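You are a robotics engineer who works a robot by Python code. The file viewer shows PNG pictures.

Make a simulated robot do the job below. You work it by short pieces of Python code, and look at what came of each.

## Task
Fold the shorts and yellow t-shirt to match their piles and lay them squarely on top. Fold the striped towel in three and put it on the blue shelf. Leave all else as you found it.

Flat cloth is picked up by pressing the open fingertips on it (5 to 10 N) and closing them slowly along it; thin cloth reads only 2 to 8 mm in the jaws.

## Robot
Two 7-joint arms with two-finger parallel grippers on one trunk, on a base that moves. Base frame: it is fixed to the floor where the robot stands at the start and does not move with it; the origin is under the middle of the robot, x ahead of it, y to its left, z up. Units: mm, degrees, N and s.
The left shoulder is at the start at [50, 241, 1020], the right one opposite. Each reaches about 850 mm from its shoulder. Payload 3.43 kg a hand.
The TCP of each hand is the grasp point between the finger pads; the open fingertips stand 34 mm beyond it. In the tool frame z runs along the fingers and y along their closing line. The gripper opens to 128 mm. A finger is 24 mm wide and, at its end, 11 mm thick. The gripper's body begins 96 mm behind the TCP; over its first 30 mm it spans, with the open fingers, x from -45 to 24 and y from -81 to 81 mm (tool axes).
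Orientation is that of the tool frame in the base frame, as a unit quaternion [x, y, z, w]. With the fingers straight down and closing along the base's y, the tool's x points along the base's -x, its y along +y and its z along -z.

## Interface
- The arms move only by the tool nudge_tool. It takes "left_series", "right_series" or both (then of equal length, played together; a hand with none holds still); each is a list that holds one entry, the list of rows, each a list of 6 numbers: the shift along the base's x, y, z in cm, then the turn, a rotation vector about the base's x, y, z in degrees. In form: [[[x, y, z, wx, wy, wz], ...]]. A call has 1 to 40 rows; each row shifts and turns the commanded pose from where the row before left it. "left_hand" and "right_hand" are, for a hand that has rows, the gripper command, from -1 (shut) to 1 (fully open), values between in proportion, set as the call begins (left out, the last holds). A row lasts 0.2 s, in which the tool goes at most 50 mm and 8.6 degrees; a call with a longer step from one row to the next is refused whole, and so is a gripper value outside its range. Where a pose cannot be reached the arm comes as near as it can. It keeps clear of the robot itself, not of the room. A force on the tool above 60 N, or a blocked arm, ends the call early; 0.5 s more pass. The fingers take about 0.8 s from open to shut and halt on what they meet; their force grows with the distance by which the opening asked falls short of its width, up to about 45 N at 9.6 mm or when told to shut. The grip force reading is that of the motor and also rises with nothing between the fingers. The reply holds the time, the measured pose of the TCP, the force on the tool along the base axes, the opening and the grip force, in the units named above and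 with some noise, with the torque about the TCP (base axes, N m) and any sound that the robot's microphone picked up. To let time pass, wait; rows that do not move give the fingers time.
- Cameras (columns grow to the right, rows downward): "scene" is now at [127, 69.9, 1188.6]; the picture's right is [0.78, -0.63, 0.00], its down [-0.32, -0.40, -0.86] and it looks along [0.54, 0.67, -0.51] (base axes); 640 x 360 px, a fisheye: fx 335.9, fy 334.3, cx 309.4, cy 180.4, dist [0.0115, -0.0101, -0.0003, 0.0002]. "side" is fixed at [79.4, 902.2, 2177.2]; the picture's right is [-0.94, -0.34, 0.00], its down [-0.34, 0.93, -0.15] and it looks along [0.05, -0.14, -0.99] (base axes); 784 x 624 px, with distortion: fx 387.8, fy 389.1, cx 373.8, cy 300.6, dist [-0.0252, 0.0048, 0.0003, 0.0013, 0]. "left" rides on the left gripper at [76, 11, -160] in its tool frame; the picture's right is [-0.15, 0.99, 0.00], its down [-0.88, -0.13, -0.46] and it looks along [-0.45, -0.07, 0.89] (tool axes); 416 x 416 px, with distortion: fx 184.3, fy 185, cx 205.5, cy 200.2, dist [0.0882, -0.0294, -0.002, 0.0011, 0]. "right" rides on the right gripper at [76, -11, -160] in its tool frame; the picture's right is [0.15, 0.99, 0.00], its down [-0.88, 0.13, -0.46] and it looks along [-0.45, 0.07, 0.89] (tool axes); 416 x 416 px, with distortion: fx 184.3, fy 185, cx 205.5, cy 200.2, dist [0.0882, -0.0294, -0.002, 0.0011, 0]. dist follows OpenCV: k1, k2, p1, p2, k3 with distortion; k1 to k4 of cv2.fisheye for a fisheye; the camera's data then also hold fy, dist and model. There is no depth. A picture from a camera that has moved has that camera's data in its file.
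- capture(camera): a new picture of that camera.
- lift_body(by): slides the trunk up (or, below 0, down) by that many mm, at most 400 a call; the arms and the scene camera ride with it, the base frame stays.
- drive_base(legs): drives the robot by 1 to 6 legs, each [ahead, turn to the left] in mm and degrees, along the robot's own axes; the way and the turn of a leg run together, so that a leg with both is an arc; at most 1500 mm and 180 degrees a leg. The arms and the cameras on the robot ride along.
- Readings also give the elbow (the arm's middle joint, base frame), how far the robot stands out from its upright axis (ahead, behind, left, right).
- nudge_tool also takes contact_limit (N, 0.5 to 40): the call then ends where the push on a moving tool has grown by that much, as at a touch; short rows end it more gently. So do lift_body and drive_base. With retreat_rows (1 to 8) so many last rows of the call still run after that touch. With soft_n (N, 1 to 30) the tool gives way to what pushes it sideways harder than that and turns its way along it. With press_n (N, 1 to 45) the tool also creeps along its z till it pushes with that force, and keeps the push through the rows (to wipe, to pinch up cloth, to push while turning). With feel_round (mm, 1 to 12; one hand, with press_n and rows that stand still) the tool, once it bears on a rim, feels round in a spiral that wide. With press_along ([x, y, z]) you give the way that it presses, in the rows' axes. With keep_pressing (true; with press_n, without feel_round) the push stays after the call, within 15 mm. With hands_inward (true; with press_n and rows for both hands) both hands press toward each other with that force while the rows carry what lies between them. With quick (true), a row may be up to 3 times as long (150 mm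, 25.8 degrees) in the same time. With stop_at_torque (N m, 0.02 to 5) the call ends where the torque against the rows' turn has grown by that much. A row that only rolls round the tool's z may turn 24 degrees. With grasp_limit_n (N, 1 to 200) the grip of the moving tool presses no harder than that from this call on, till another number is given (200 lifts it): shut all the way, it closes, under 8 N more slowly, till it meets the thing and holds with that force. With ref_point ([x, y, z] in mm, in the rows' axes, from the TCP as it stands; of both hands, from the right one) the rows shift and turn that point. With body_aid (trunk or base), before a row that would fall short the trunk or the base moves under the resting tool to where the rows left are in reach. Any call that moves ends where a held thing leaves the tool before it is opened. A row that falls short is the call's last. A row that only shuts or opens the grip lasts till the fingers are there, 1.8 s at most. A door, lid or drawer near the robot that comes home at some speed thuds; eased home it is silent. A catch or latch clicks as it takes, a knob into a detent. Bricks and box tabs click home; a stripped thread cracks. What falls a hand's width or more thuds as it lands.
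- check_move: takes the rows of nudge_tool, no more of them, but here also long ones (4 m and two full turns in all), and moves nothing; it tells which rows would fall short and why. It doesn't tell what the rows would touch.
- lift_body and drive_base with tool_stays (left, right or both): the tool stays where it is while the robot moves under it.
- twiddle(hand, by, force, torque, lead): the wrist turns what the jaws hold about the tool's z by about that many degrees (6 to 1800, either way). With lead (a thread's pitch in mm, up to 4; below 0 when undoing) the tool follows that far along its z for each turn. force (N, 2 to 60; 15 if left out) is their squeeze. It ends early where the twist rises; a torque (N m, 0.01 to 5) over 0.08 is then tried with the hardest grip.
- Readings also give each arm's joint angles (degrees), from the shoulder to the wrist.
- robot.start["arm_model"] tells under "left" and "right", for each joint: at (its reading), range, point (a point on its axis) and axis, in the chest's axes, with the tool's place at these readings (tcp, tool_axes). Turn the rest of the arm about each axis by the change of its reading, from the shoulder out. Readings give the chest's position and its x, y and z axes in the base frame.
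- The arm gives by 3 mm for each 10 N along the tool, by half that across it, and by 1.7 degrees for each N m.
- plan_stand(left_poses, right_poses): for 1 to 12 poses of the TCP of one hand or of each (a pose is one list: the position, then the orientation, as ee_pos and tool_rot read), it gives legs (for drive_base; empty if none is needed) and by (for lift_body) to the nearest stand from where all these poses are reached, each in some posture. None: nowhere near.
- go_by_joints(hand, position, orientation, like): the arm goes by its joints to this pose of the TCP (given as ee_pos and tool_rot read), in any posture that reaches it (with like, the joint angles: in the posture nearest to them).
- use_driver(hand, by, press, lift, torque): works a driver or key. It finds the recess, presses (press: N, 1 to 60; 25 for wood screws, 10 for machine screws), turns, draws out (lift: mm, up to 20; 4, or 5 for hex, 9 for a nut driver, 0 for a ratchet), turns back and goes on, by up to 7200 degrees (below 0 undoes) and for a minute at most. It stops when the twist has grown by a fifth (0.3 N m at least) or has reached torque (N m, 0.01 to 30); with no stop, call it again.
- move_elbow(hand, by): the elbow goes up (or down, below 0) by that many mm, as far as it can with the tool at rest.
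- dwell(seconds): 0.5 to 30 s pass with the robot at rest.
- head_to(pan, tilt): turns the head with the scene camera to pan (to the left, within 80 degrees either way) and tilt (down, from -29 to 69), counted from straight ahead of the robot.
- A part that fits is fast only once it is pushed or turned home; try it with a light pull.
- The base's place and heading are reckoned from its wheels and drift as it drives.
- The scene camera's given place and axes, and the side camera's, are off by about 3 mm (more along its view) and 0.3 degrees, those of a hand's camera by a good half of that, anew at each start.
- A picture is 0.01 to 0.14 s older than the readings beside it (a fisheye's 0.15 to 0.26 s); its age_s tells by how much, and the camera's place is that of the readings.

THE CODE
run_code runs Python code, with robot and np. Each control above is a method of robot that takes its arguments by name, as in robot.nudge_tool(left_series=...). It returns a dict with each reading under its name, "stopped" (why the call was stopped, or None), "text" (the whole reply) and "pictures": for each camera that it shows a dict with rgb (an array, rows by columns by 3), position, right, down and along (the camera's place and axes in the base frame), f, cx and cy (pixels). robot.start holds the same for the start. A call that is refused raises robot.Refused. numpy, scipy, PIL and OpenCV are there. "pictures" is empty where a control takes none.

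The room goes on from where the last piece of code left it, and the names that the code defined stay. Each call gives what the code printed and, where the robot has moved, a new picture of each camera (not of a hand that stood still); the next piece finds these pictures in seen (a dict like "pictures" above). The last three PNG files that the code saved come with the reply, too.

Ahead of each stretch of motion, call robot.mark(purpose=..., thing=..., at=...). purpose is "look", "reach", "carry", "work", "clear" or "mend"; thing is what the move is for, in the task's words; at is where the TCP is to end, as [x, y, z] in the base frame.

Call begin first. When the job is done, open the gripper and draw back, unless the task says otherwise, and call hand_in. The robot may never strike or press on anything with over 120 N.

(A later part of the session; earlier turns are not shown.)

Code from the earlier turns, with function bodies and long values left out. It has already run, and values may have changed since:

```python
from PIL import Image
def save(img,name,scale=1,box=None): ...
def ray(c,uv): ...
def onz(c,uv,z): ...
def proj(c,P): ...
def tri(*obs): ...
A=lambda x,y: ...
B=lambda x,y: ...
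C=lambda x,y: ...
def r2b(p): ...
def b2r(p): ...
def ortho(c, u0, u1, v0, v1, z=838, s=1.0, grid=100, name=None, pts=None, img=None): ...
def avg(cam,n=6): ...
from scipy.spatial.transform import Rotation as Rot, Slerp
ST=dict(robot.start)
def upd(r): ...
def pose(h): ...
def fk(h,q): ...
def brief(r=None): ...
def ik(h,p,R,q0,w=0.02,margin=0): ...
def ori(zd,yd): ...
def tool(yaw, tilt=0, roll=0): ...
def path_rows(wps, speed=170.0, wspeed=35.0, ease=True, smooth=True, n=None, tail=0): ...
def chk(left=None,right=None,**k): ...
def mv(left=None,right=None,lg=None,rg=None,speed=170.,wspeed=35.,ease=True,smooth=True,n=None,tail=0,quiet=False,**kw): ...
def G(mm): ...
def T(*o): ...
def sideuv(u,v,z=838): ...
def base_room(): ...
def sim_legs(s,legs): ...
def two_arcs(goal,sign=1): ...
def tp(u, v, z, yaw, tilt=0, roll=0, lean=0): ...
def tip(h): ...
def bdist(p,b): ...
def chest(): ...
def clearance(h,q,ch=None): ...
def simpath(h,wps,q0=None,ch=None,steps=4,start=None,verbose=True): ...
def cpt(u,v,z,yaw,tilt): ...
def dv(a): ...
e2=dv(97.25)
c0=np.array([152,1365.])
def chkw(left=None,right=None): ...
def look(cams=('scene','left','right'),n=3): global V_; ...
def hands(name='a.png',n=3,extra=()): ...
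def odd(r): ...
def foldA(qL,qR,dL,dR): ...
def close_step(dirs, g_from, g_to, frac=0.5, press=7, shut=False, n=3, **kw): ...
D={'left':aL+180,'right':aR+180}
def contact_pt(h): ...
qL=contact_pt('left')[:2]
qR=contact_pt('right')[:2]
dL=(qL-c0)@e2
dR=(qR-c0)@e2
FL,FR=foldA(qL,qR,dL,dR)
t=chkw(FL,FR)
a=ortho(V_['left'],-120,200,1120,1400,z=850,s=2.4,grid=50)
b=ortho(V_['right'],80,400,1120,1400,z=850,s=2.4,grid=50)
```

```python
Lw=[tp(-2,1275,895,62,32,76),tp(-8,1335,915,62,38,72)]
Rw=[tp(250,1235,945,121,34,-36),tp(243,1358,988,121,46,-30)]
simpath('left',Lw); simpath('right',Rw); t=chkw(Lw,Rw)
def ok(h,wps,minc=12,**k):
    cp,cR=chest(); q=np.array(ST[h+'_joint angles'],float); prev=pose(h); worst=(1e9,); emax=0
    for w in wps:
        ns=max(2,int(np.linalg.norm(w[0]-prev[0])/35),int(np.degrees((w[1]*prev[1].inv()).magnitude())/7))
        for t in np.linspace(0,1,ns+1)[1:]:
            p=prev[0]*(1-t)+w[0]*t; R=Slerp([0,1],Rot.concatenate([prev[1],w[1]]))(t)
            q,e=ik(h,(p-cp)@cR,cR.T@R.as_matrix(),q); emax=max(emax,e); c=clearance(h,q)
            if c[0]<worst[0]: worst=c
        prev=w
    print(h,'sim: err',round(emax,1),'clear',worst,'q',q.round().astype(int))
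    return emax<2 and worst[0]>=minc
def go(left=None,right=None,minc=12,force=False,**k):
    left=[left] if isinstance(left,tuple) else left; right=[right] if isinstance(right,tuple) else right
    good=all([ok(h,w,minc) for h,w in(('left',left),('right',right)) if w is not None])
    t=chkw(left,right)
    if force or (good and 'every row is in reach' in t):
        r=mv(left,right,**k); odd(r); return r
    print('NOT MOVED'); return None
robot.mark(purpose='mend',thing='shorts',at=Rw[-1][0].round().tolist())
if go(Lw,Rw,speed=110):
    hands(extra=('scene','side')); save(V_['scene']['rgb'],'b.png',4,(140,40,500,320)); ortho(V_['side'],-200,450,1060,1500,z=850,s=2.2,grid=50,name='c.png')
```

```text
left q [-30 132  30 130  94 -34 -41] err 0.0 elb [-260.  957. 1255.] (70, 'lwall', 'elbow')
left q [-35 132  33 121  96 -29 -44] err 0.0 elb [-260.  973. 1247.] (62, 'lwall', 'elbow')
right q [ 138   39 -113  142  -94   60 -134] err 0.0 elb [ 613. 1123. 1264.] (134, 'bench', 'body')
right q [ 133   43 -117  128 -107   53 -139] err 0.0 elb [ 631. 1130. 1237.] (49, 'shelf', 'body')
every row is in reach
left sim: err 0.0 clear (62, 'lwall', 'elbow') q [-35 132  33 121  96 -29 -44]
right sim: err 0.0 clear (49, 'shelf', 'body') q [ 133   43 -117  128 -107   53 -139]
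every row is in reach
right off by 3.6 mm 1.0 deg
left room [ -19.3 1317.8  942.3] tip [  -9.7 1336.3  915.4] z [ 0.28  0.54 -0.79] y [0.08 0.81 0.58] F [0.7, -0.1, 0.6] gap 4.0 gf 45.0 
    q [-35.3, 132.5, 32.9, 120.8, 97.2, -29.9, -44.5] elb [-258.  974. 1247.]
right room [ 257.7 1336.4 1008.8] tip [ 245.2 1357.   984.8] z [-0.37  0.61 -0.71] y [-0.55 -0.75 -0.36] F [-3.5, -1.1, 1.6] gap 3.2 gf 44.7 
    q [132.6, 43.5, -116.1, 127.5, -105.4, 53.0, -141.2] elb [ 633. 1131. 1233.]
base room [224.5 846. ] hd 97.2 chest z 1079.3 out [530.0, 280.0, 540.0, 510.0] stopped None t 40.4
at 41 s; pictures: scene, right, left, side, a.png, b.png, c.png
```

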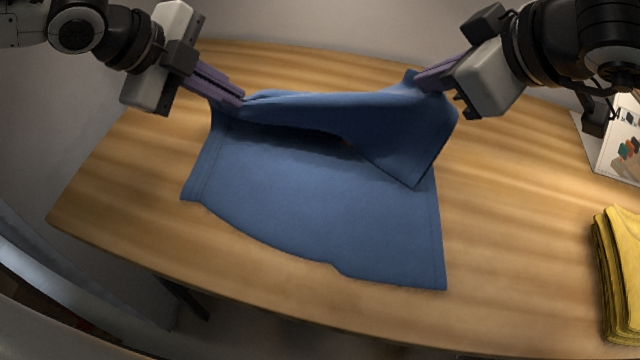

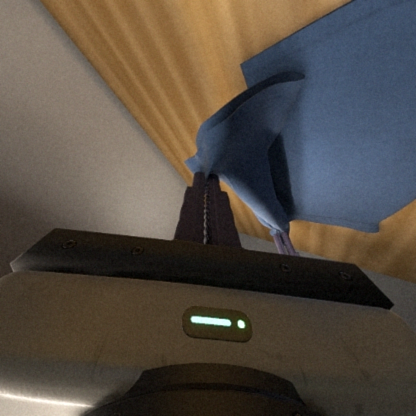

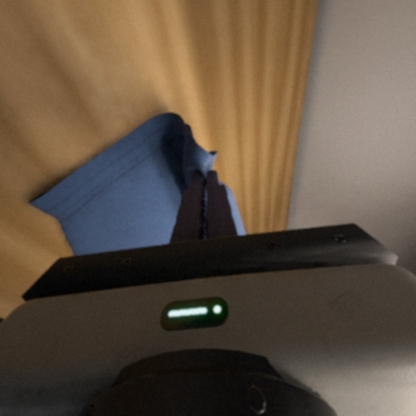

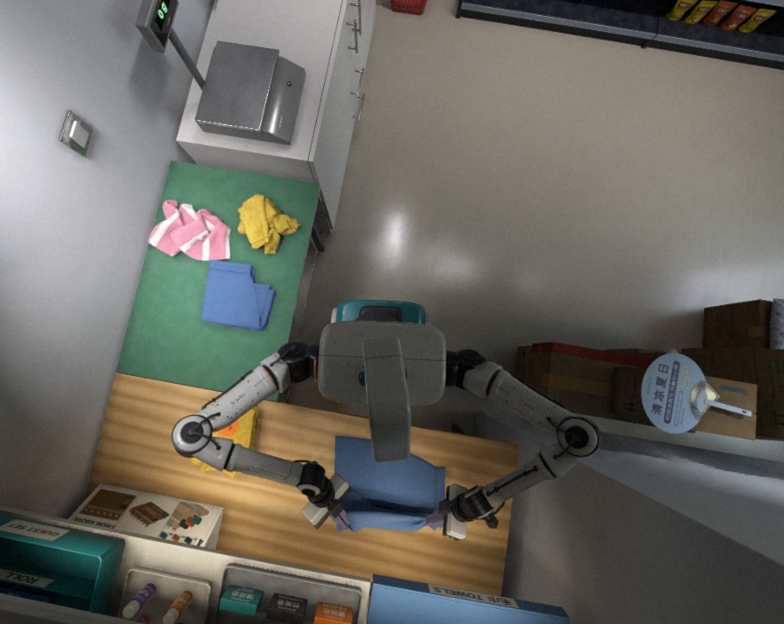

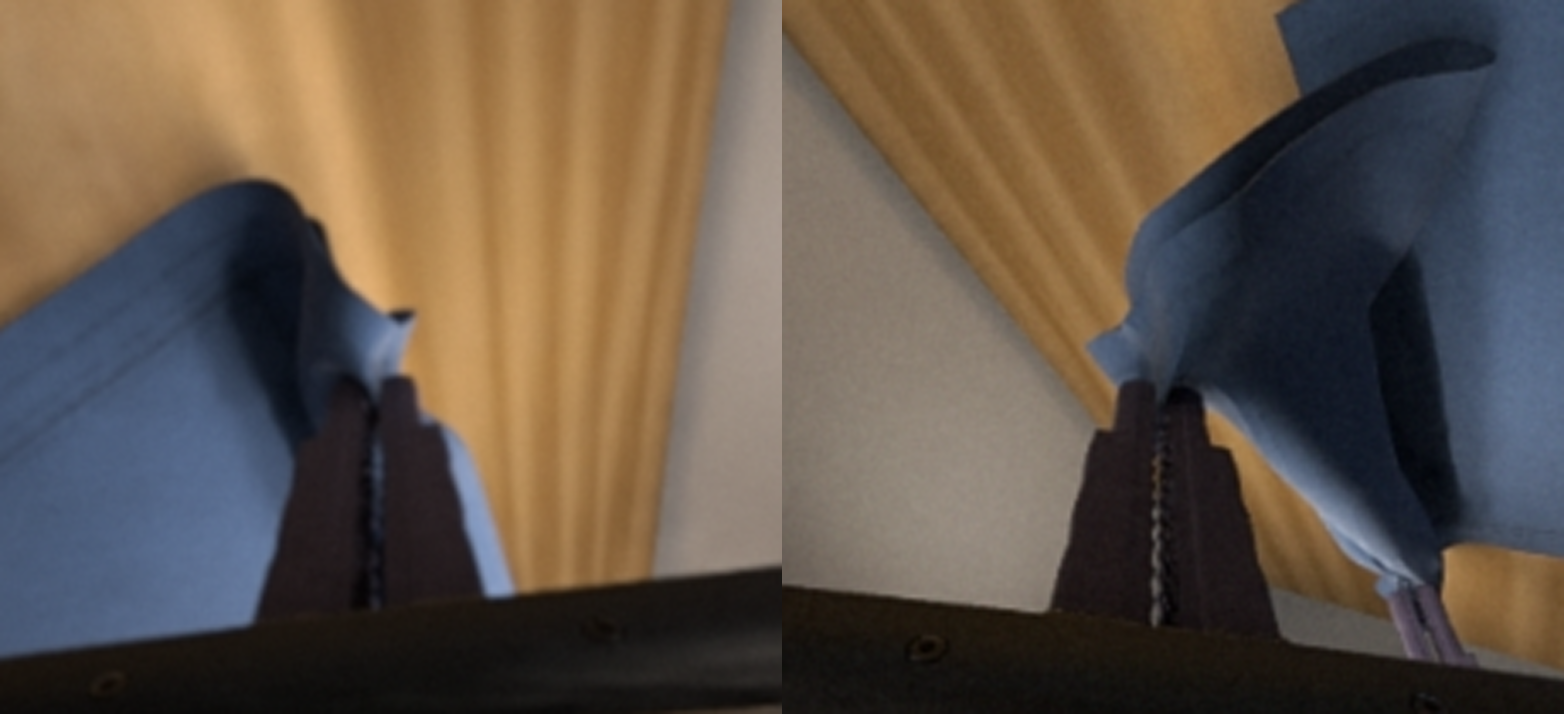

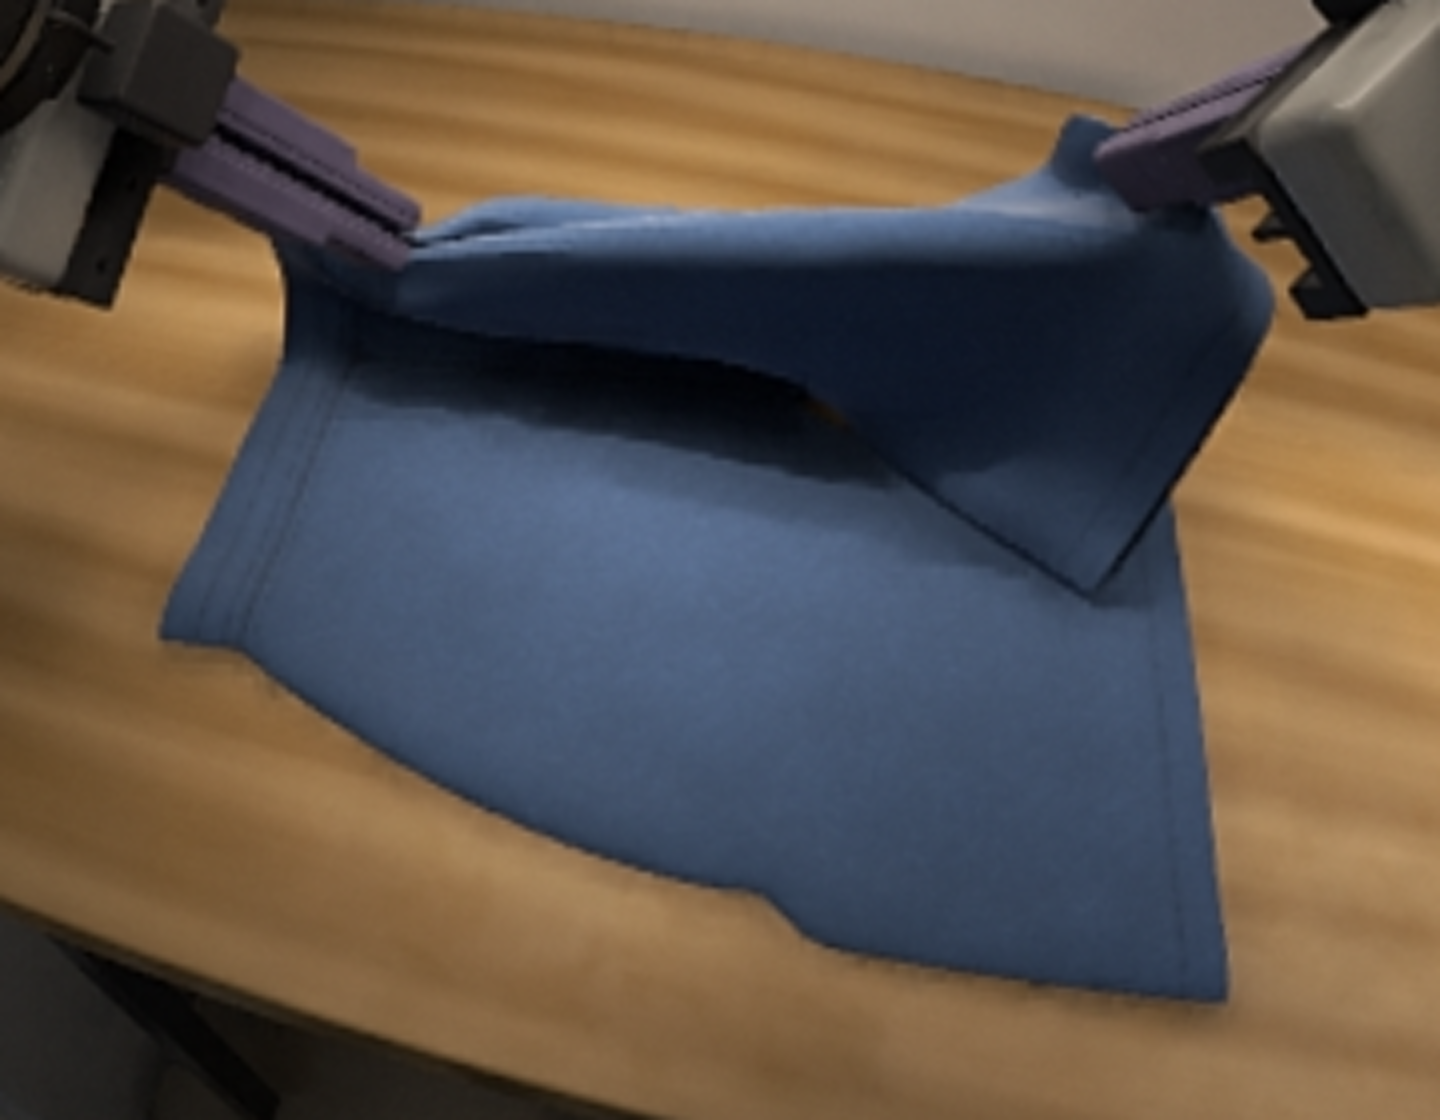

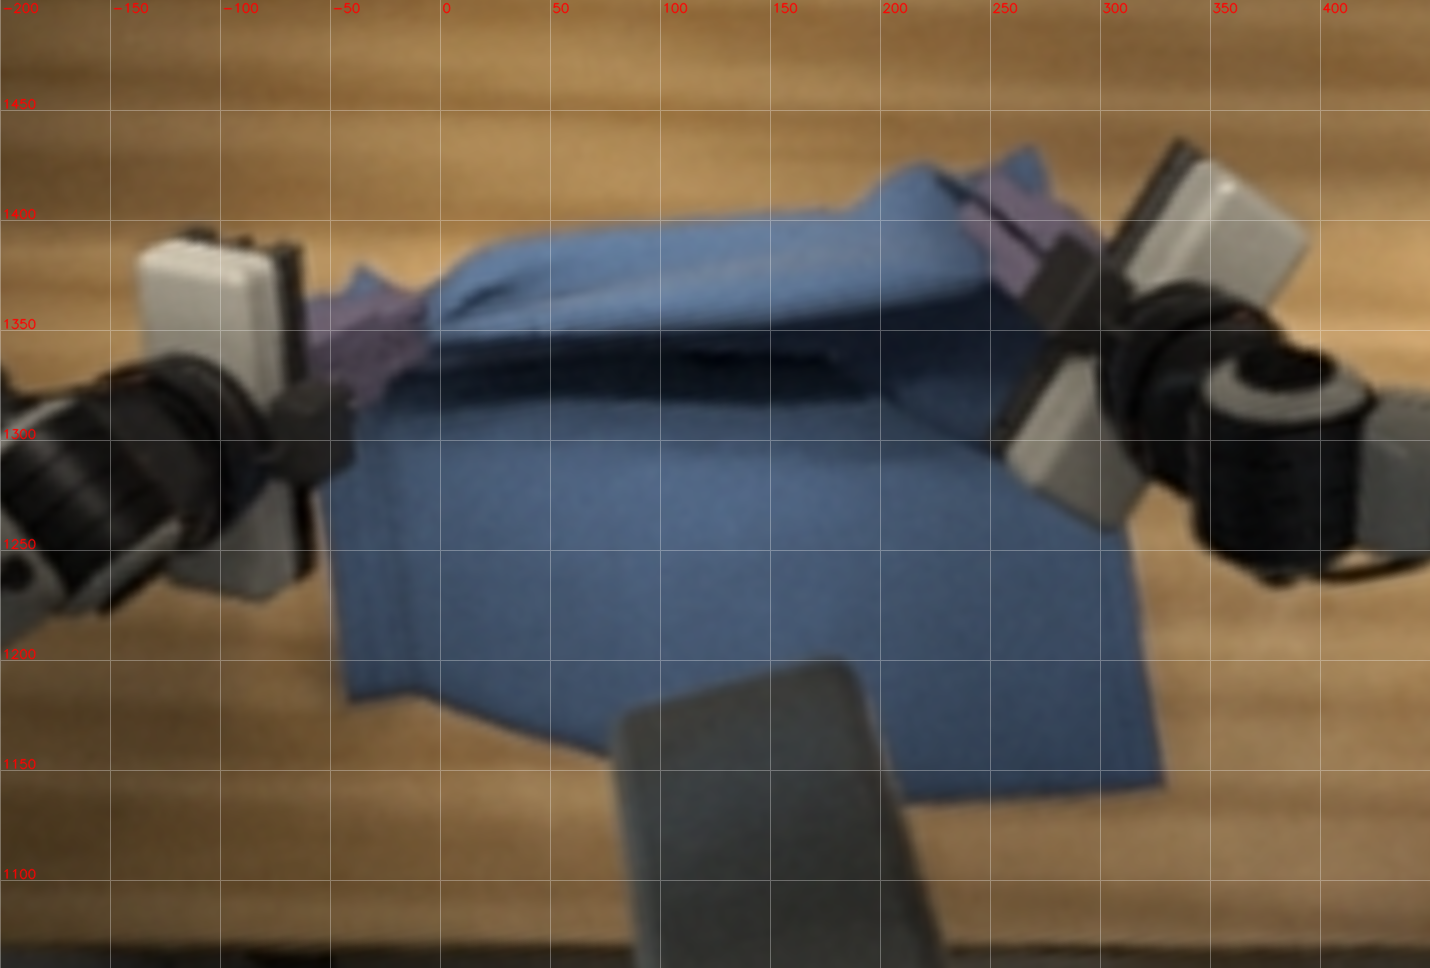

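```python
Lw=[tp(-4,1340,922,62,38,72)]
Rw=[tp(232,1378,1020,121,50,-28)]
if go(Lw,Rw,speed=110):
    hands(extra=('scene','side')); save(V_['scene']['rgb'],'b.png',4,(140,20,500,320))
```

```text
left sim: err 0.0 clear (62, 'lwall', 'elbow') q [-36 133  34 120  99 -30 -45]
right sim: err 0.0 clear (28, 'shelf', 'body') q [ 133   42 -114  124 -107   52 -138]
every row is in reach
left room [ -14.6 1321.4  948.8] tip [  -4.8 1340.   922.1] z [ 0.29  0.55 -0.79] y [0.08 0.8  0.59] F [-1.5, 0.4, -0.3] gap 4.0 gf 45.2 
    q [-35.5, 132.9, 34.0, 120.1, 98.5, -30.0, -45.4] elb [-257.  976. 1248.]
right room [ 245.9 1355.5 1042.1] tip [ 232.6 1378.  1020.4] z [-0.39  0.66 -0.64] y [-0.61 -0.71 -0.36] F [-0.8, -2.3, 1.0] gap 3.2 gf 44.9 
    q [133.8, 42.1, -114.6, 124.7, -107.7, 52.1, -137.2] elb [ 627. 1130. 1241.]
base room [224.5 846. ] hd 97.2 chest z 1079.3 out [540.0, 280.0, 530.0, 500.0] stopped None t 42.8
at 43 s; pictures: scene, right, left, side, a.png, b.png
```

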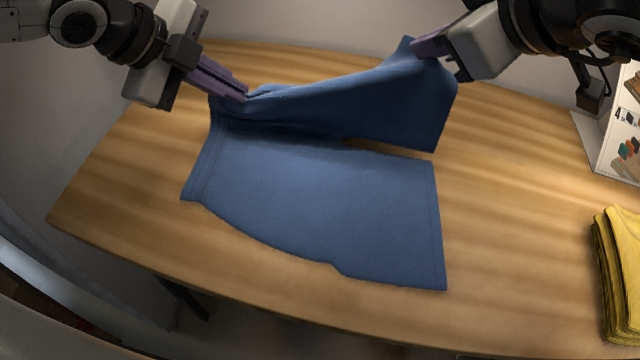

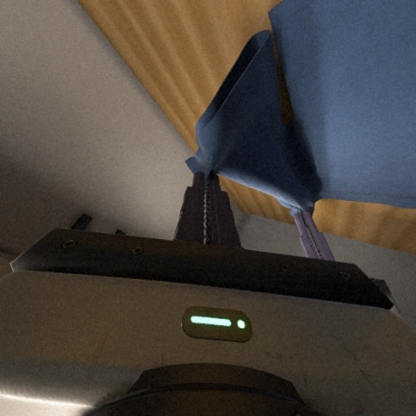

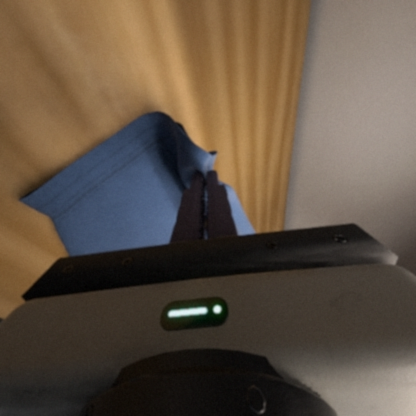

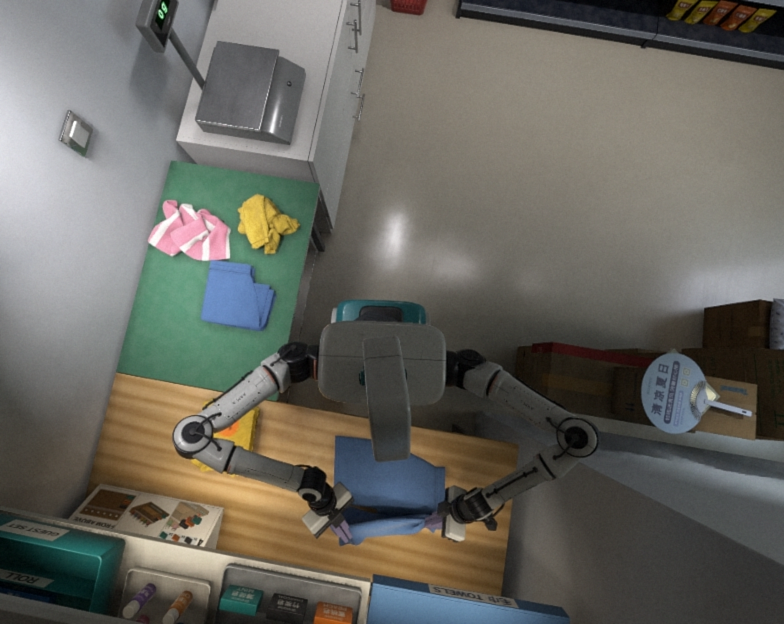

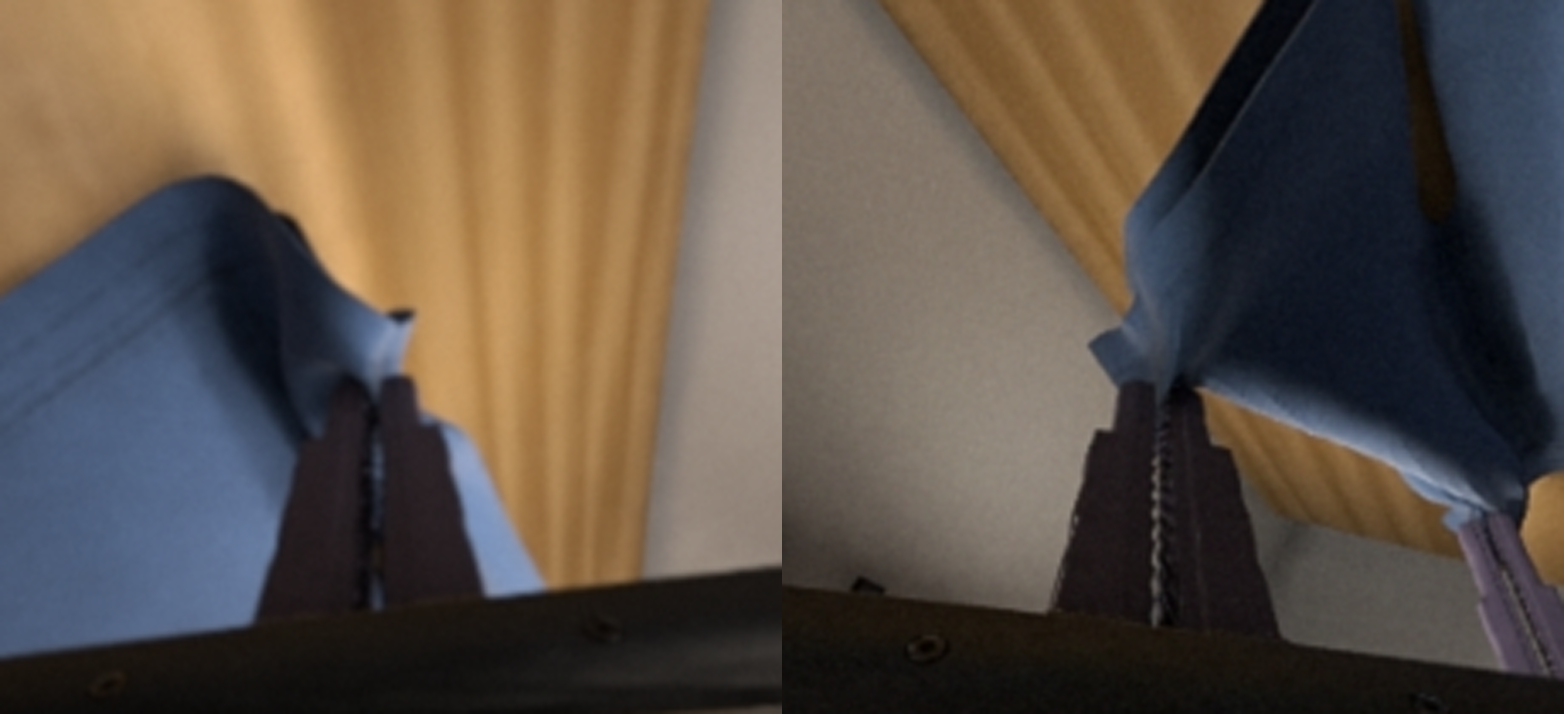

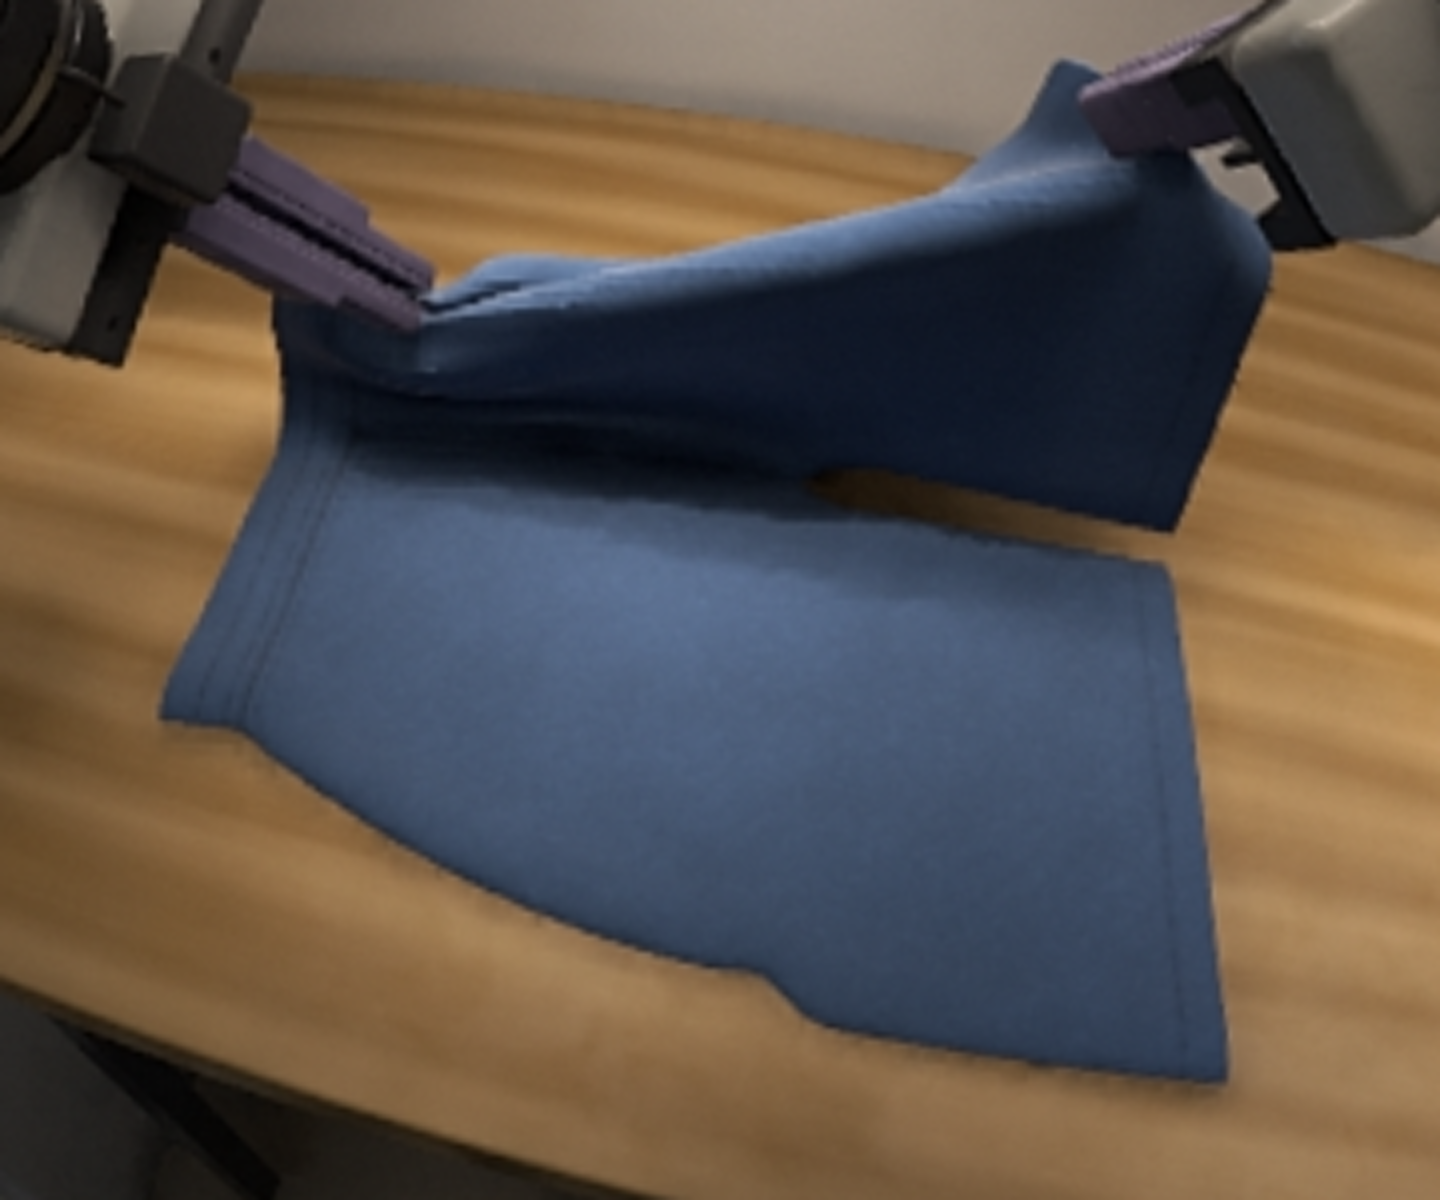

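```python
Lw=[tp(-2,1322,918,62,38,72),tp(0,1302,903,62,38,72),tp(2,1287,882,62,38,72)]
Rw=[tp(240,1335,1008,121,47,-29),tp(250,1295,965,121,42,-31),tp(258,1265,905,121,38,-32)]
robot.mark(purpose='work',thing='shorts',at=Rw[-1][0].round().tolist())
def views(box=(-200,450,1060,1500),z=850,s=2.2):
    hands(extra=('scene','side')); ortho(V_['scene'],*box,z=z,s=s,grid=50,name='b.png'); ortho(V_['side'],*box,z=z,s=s,grid=50,name='c.png')
if go(Lw,Rw,speed=100): views()
```

```text
left sim: err 0.0 clear (63, 'lwall', 'elbow') q [-34 128  29 133  76 -29 -26]
right sim: err 0.0 clear (43, 'shelf', 'body') q [ 130   41 -119  143 -114   58 -125]
every row is in reach
left room [  -7.4 1268.3  908.3] tip [   2.3 1286.9  881.5] z [ 0.29  0.55 -0.79] y [0.08 0.81 0.59] F [0.5, 0.9, 0.1] gap 4.0 gf 45.1 
    q [-33.7, 129.6, 27.7, 132.8, 75.3, -28.0, -24.0] elb [-269.  961. 1240.]
right room [ 269.1 1247.   932. ] tip [ 258.3 1265.   905.3] z [-0.32  0.53 -0.79] y [-0.51 -0.79 -0.33] F [-2.6, -1.1, 0.1] gap 3.2 gf 45.2 
    q [130.0, 41.4, -119.2, 143.5, -114.1, 58.2, -124.7] elb [ 623. 1142. 1228.]
base room [224.5 846. ] hd 97.2 chest z 1079.2 out [480.0, 280.0, 550.0, 500.0] stopped None t 45.8
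at 46 s; pictures: scene, right, left, side, a.png, b.png, c.png
```

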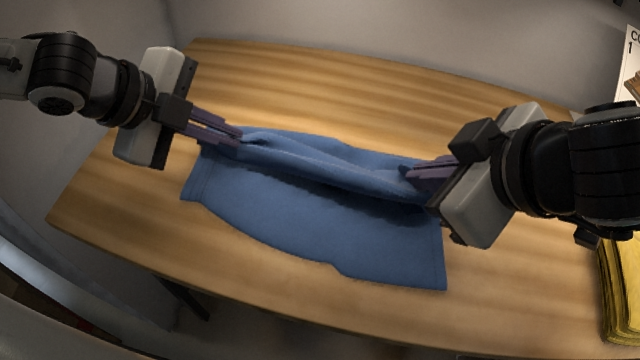

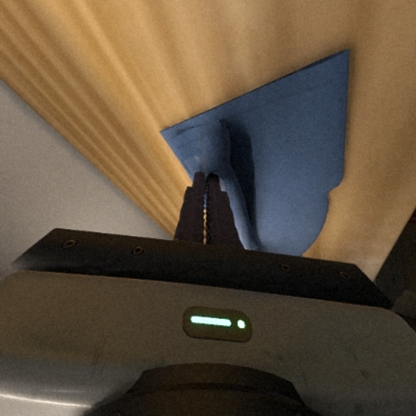

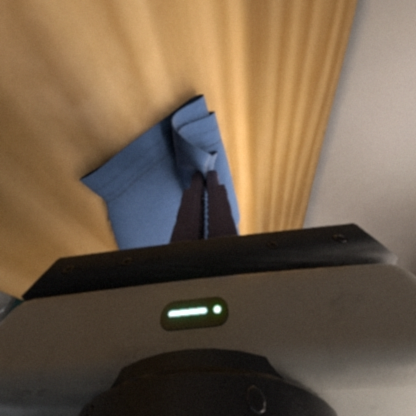

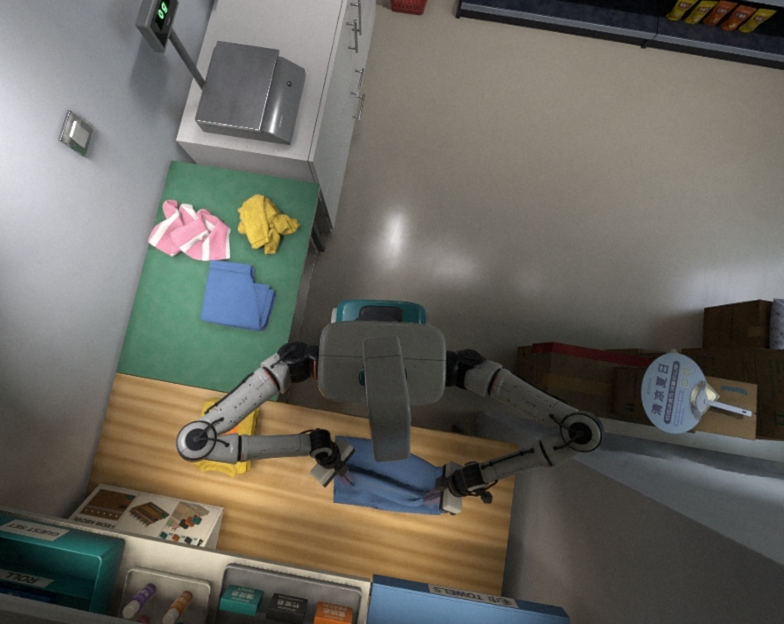

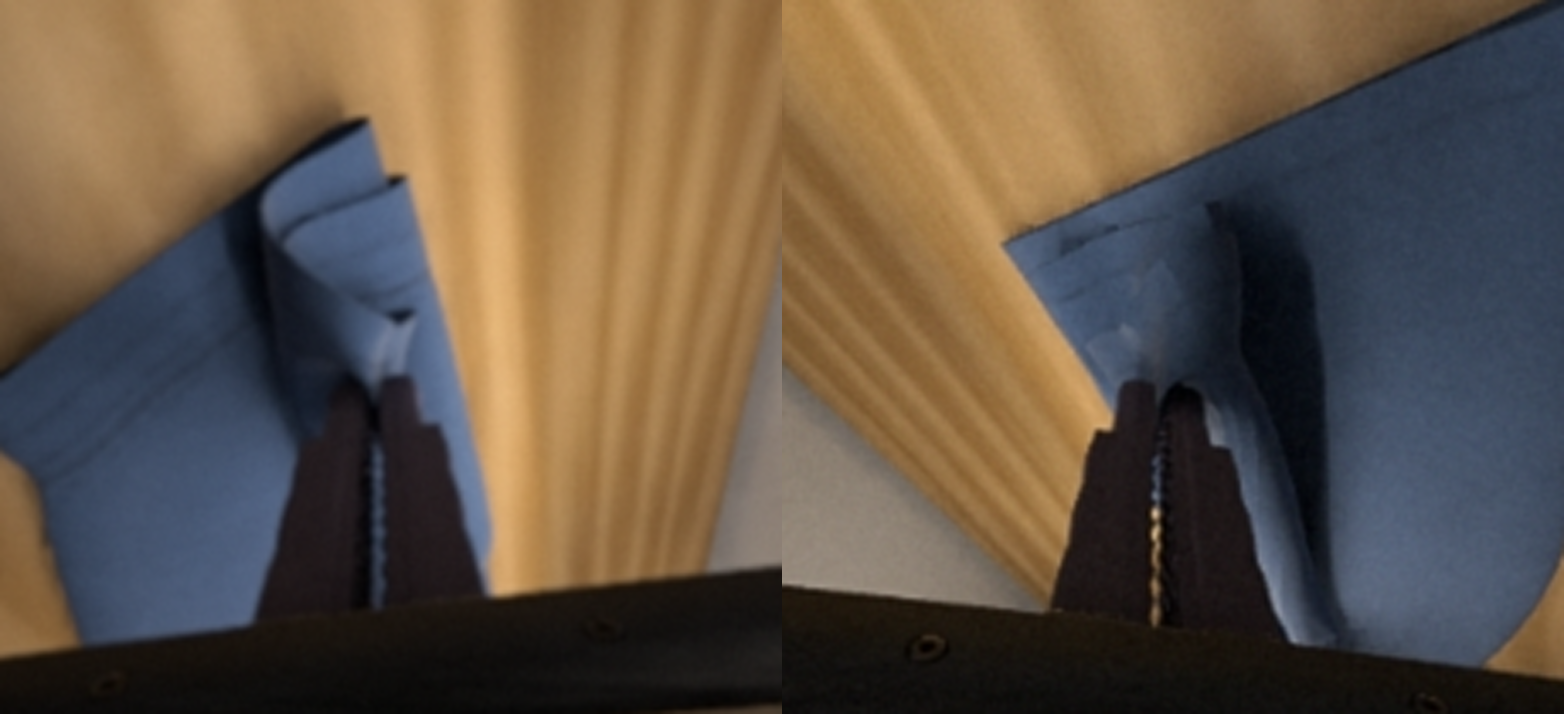

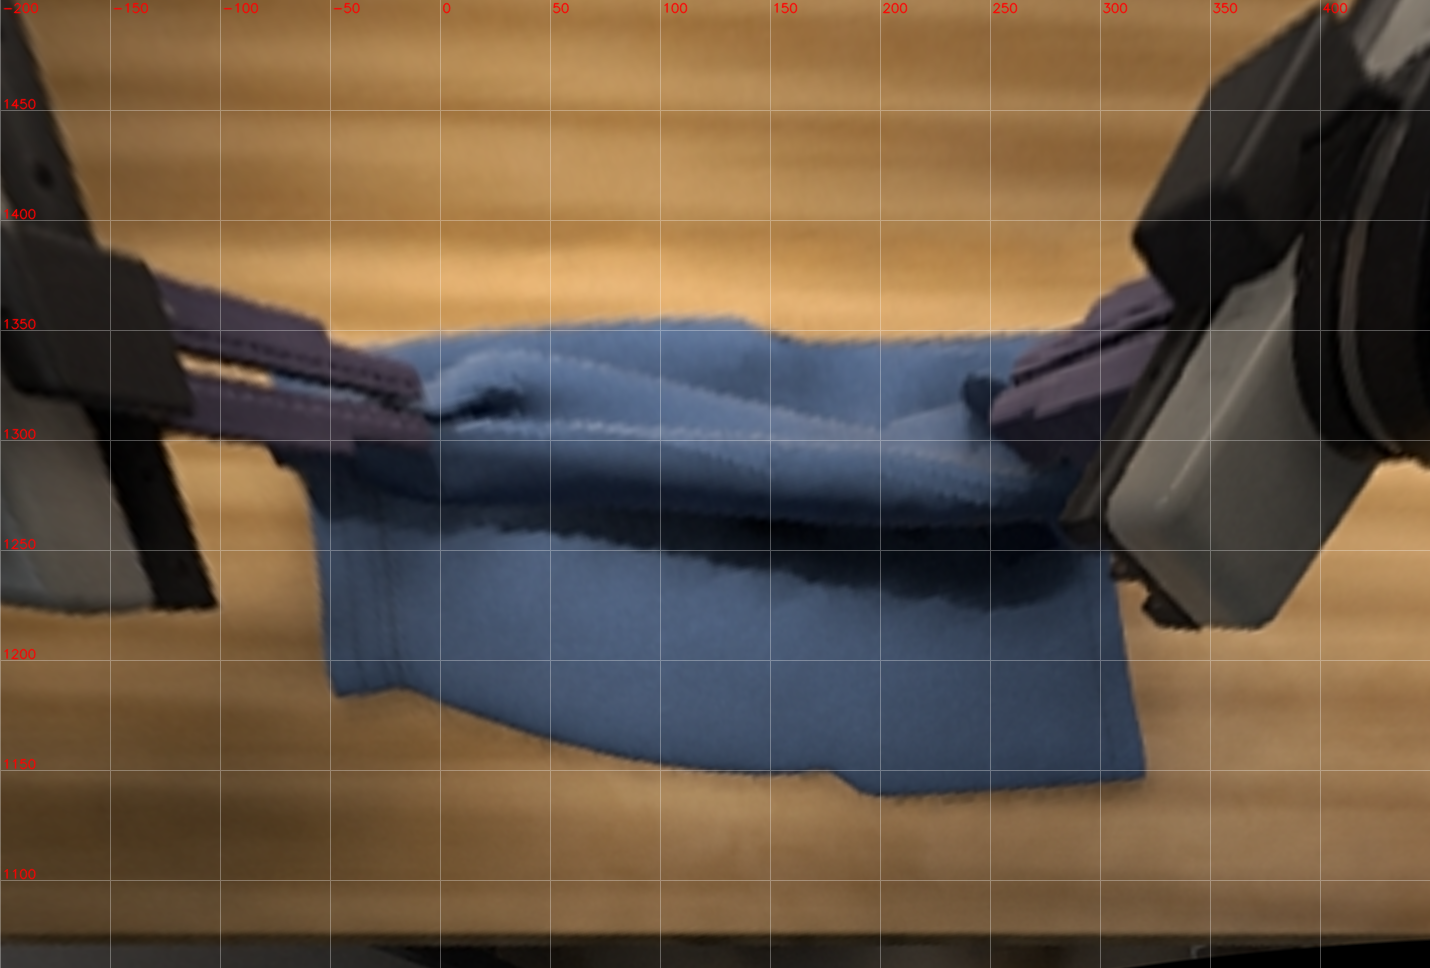

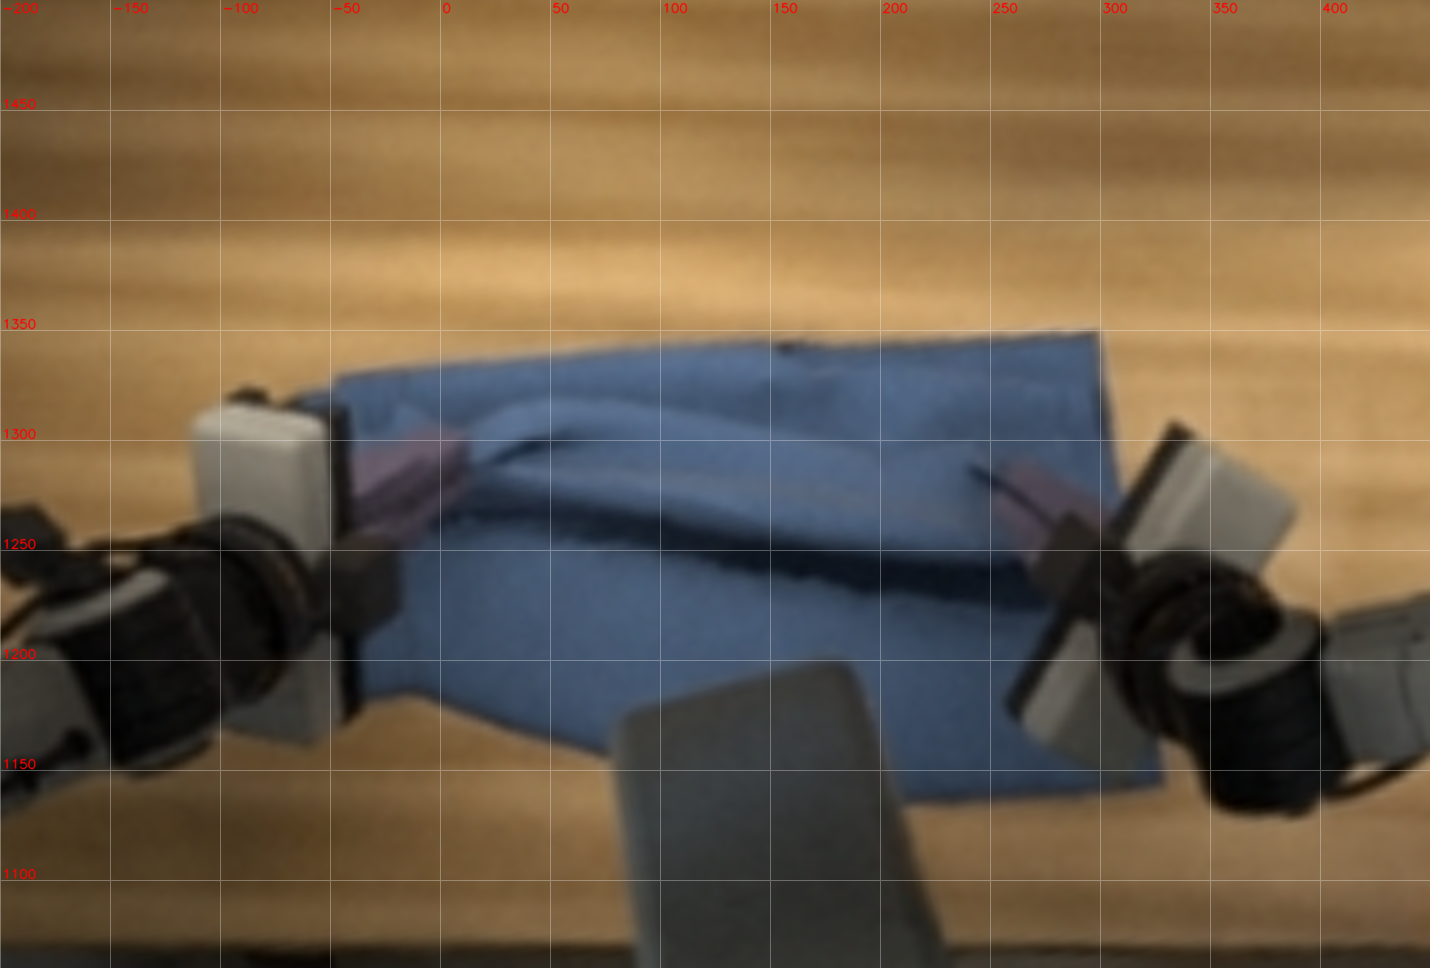

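```python
Lw=[tp(3,1281,876,62,38,72)]; Rw=[tp(261,1250,884,121,35,-32)]
def grip(l=None,r=None,n=3,**kw):
    a={}
    for h,g in(('left',l),('right',r)):
        if g is not None: a[h+'_series']=[[[0]*6]*n]; a[h+'_hand']=-1. if g<=0 else G(g)
    rr=upd(robot.nudge_tool(**a,**kw)); odd(rr); return rr
if go(Lw,Rw,speed=100,quiet=True):
    robot.mark(purpose='clear',thing='shorts',at=Rw[-1][0].round().tolist())
    grip(56,64); brief(); views()
```

```text
left sim: err 0.0 clear (64, 'lwall', 'elbow') q [-34 129  27 134  73 -28 -22]
right sim: err 1.0 clear (112, 'bench', 'body') q [ 128   40 -120  144 -114   59 -123]
every row is in reach
left room [  -7.6 1263.2  903.5] tip [   2.4 1281.6  876.7] z [ 0.29  0.54 -0.79] y [0.08 0.81 0.58] F [-1.3, -0.6, -0.3] gap 56.2 gf 0.1 
    q [-34.0, 128.8, 27.1, 133.6, 73.7, -27.9, -23.3] elb [-271.  960. 1236.]
right room [ 270.7 1233.8  912. ] tip [ 260.7 1250.4  884.1] z [-0.29  0.49 -0.82] y [-0.5  -0.81 -0.3 ] F [-1.1, -1.8, 2.5] gap 63.7 gf 0.1 
    q [127.9, 39.7, -119.8, 144.0, -113.7, 58.8, -123.8] elb [ 614. 1151. 1225.]
base room [224.5 846. ] hd 97.2 chest z 1079.2 out [500.0, 280.0, 550.0, 500.0] stopped None t 48.2
at 48 s; pictures: scene, right, left, side, a.png, b.png, c.png
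```

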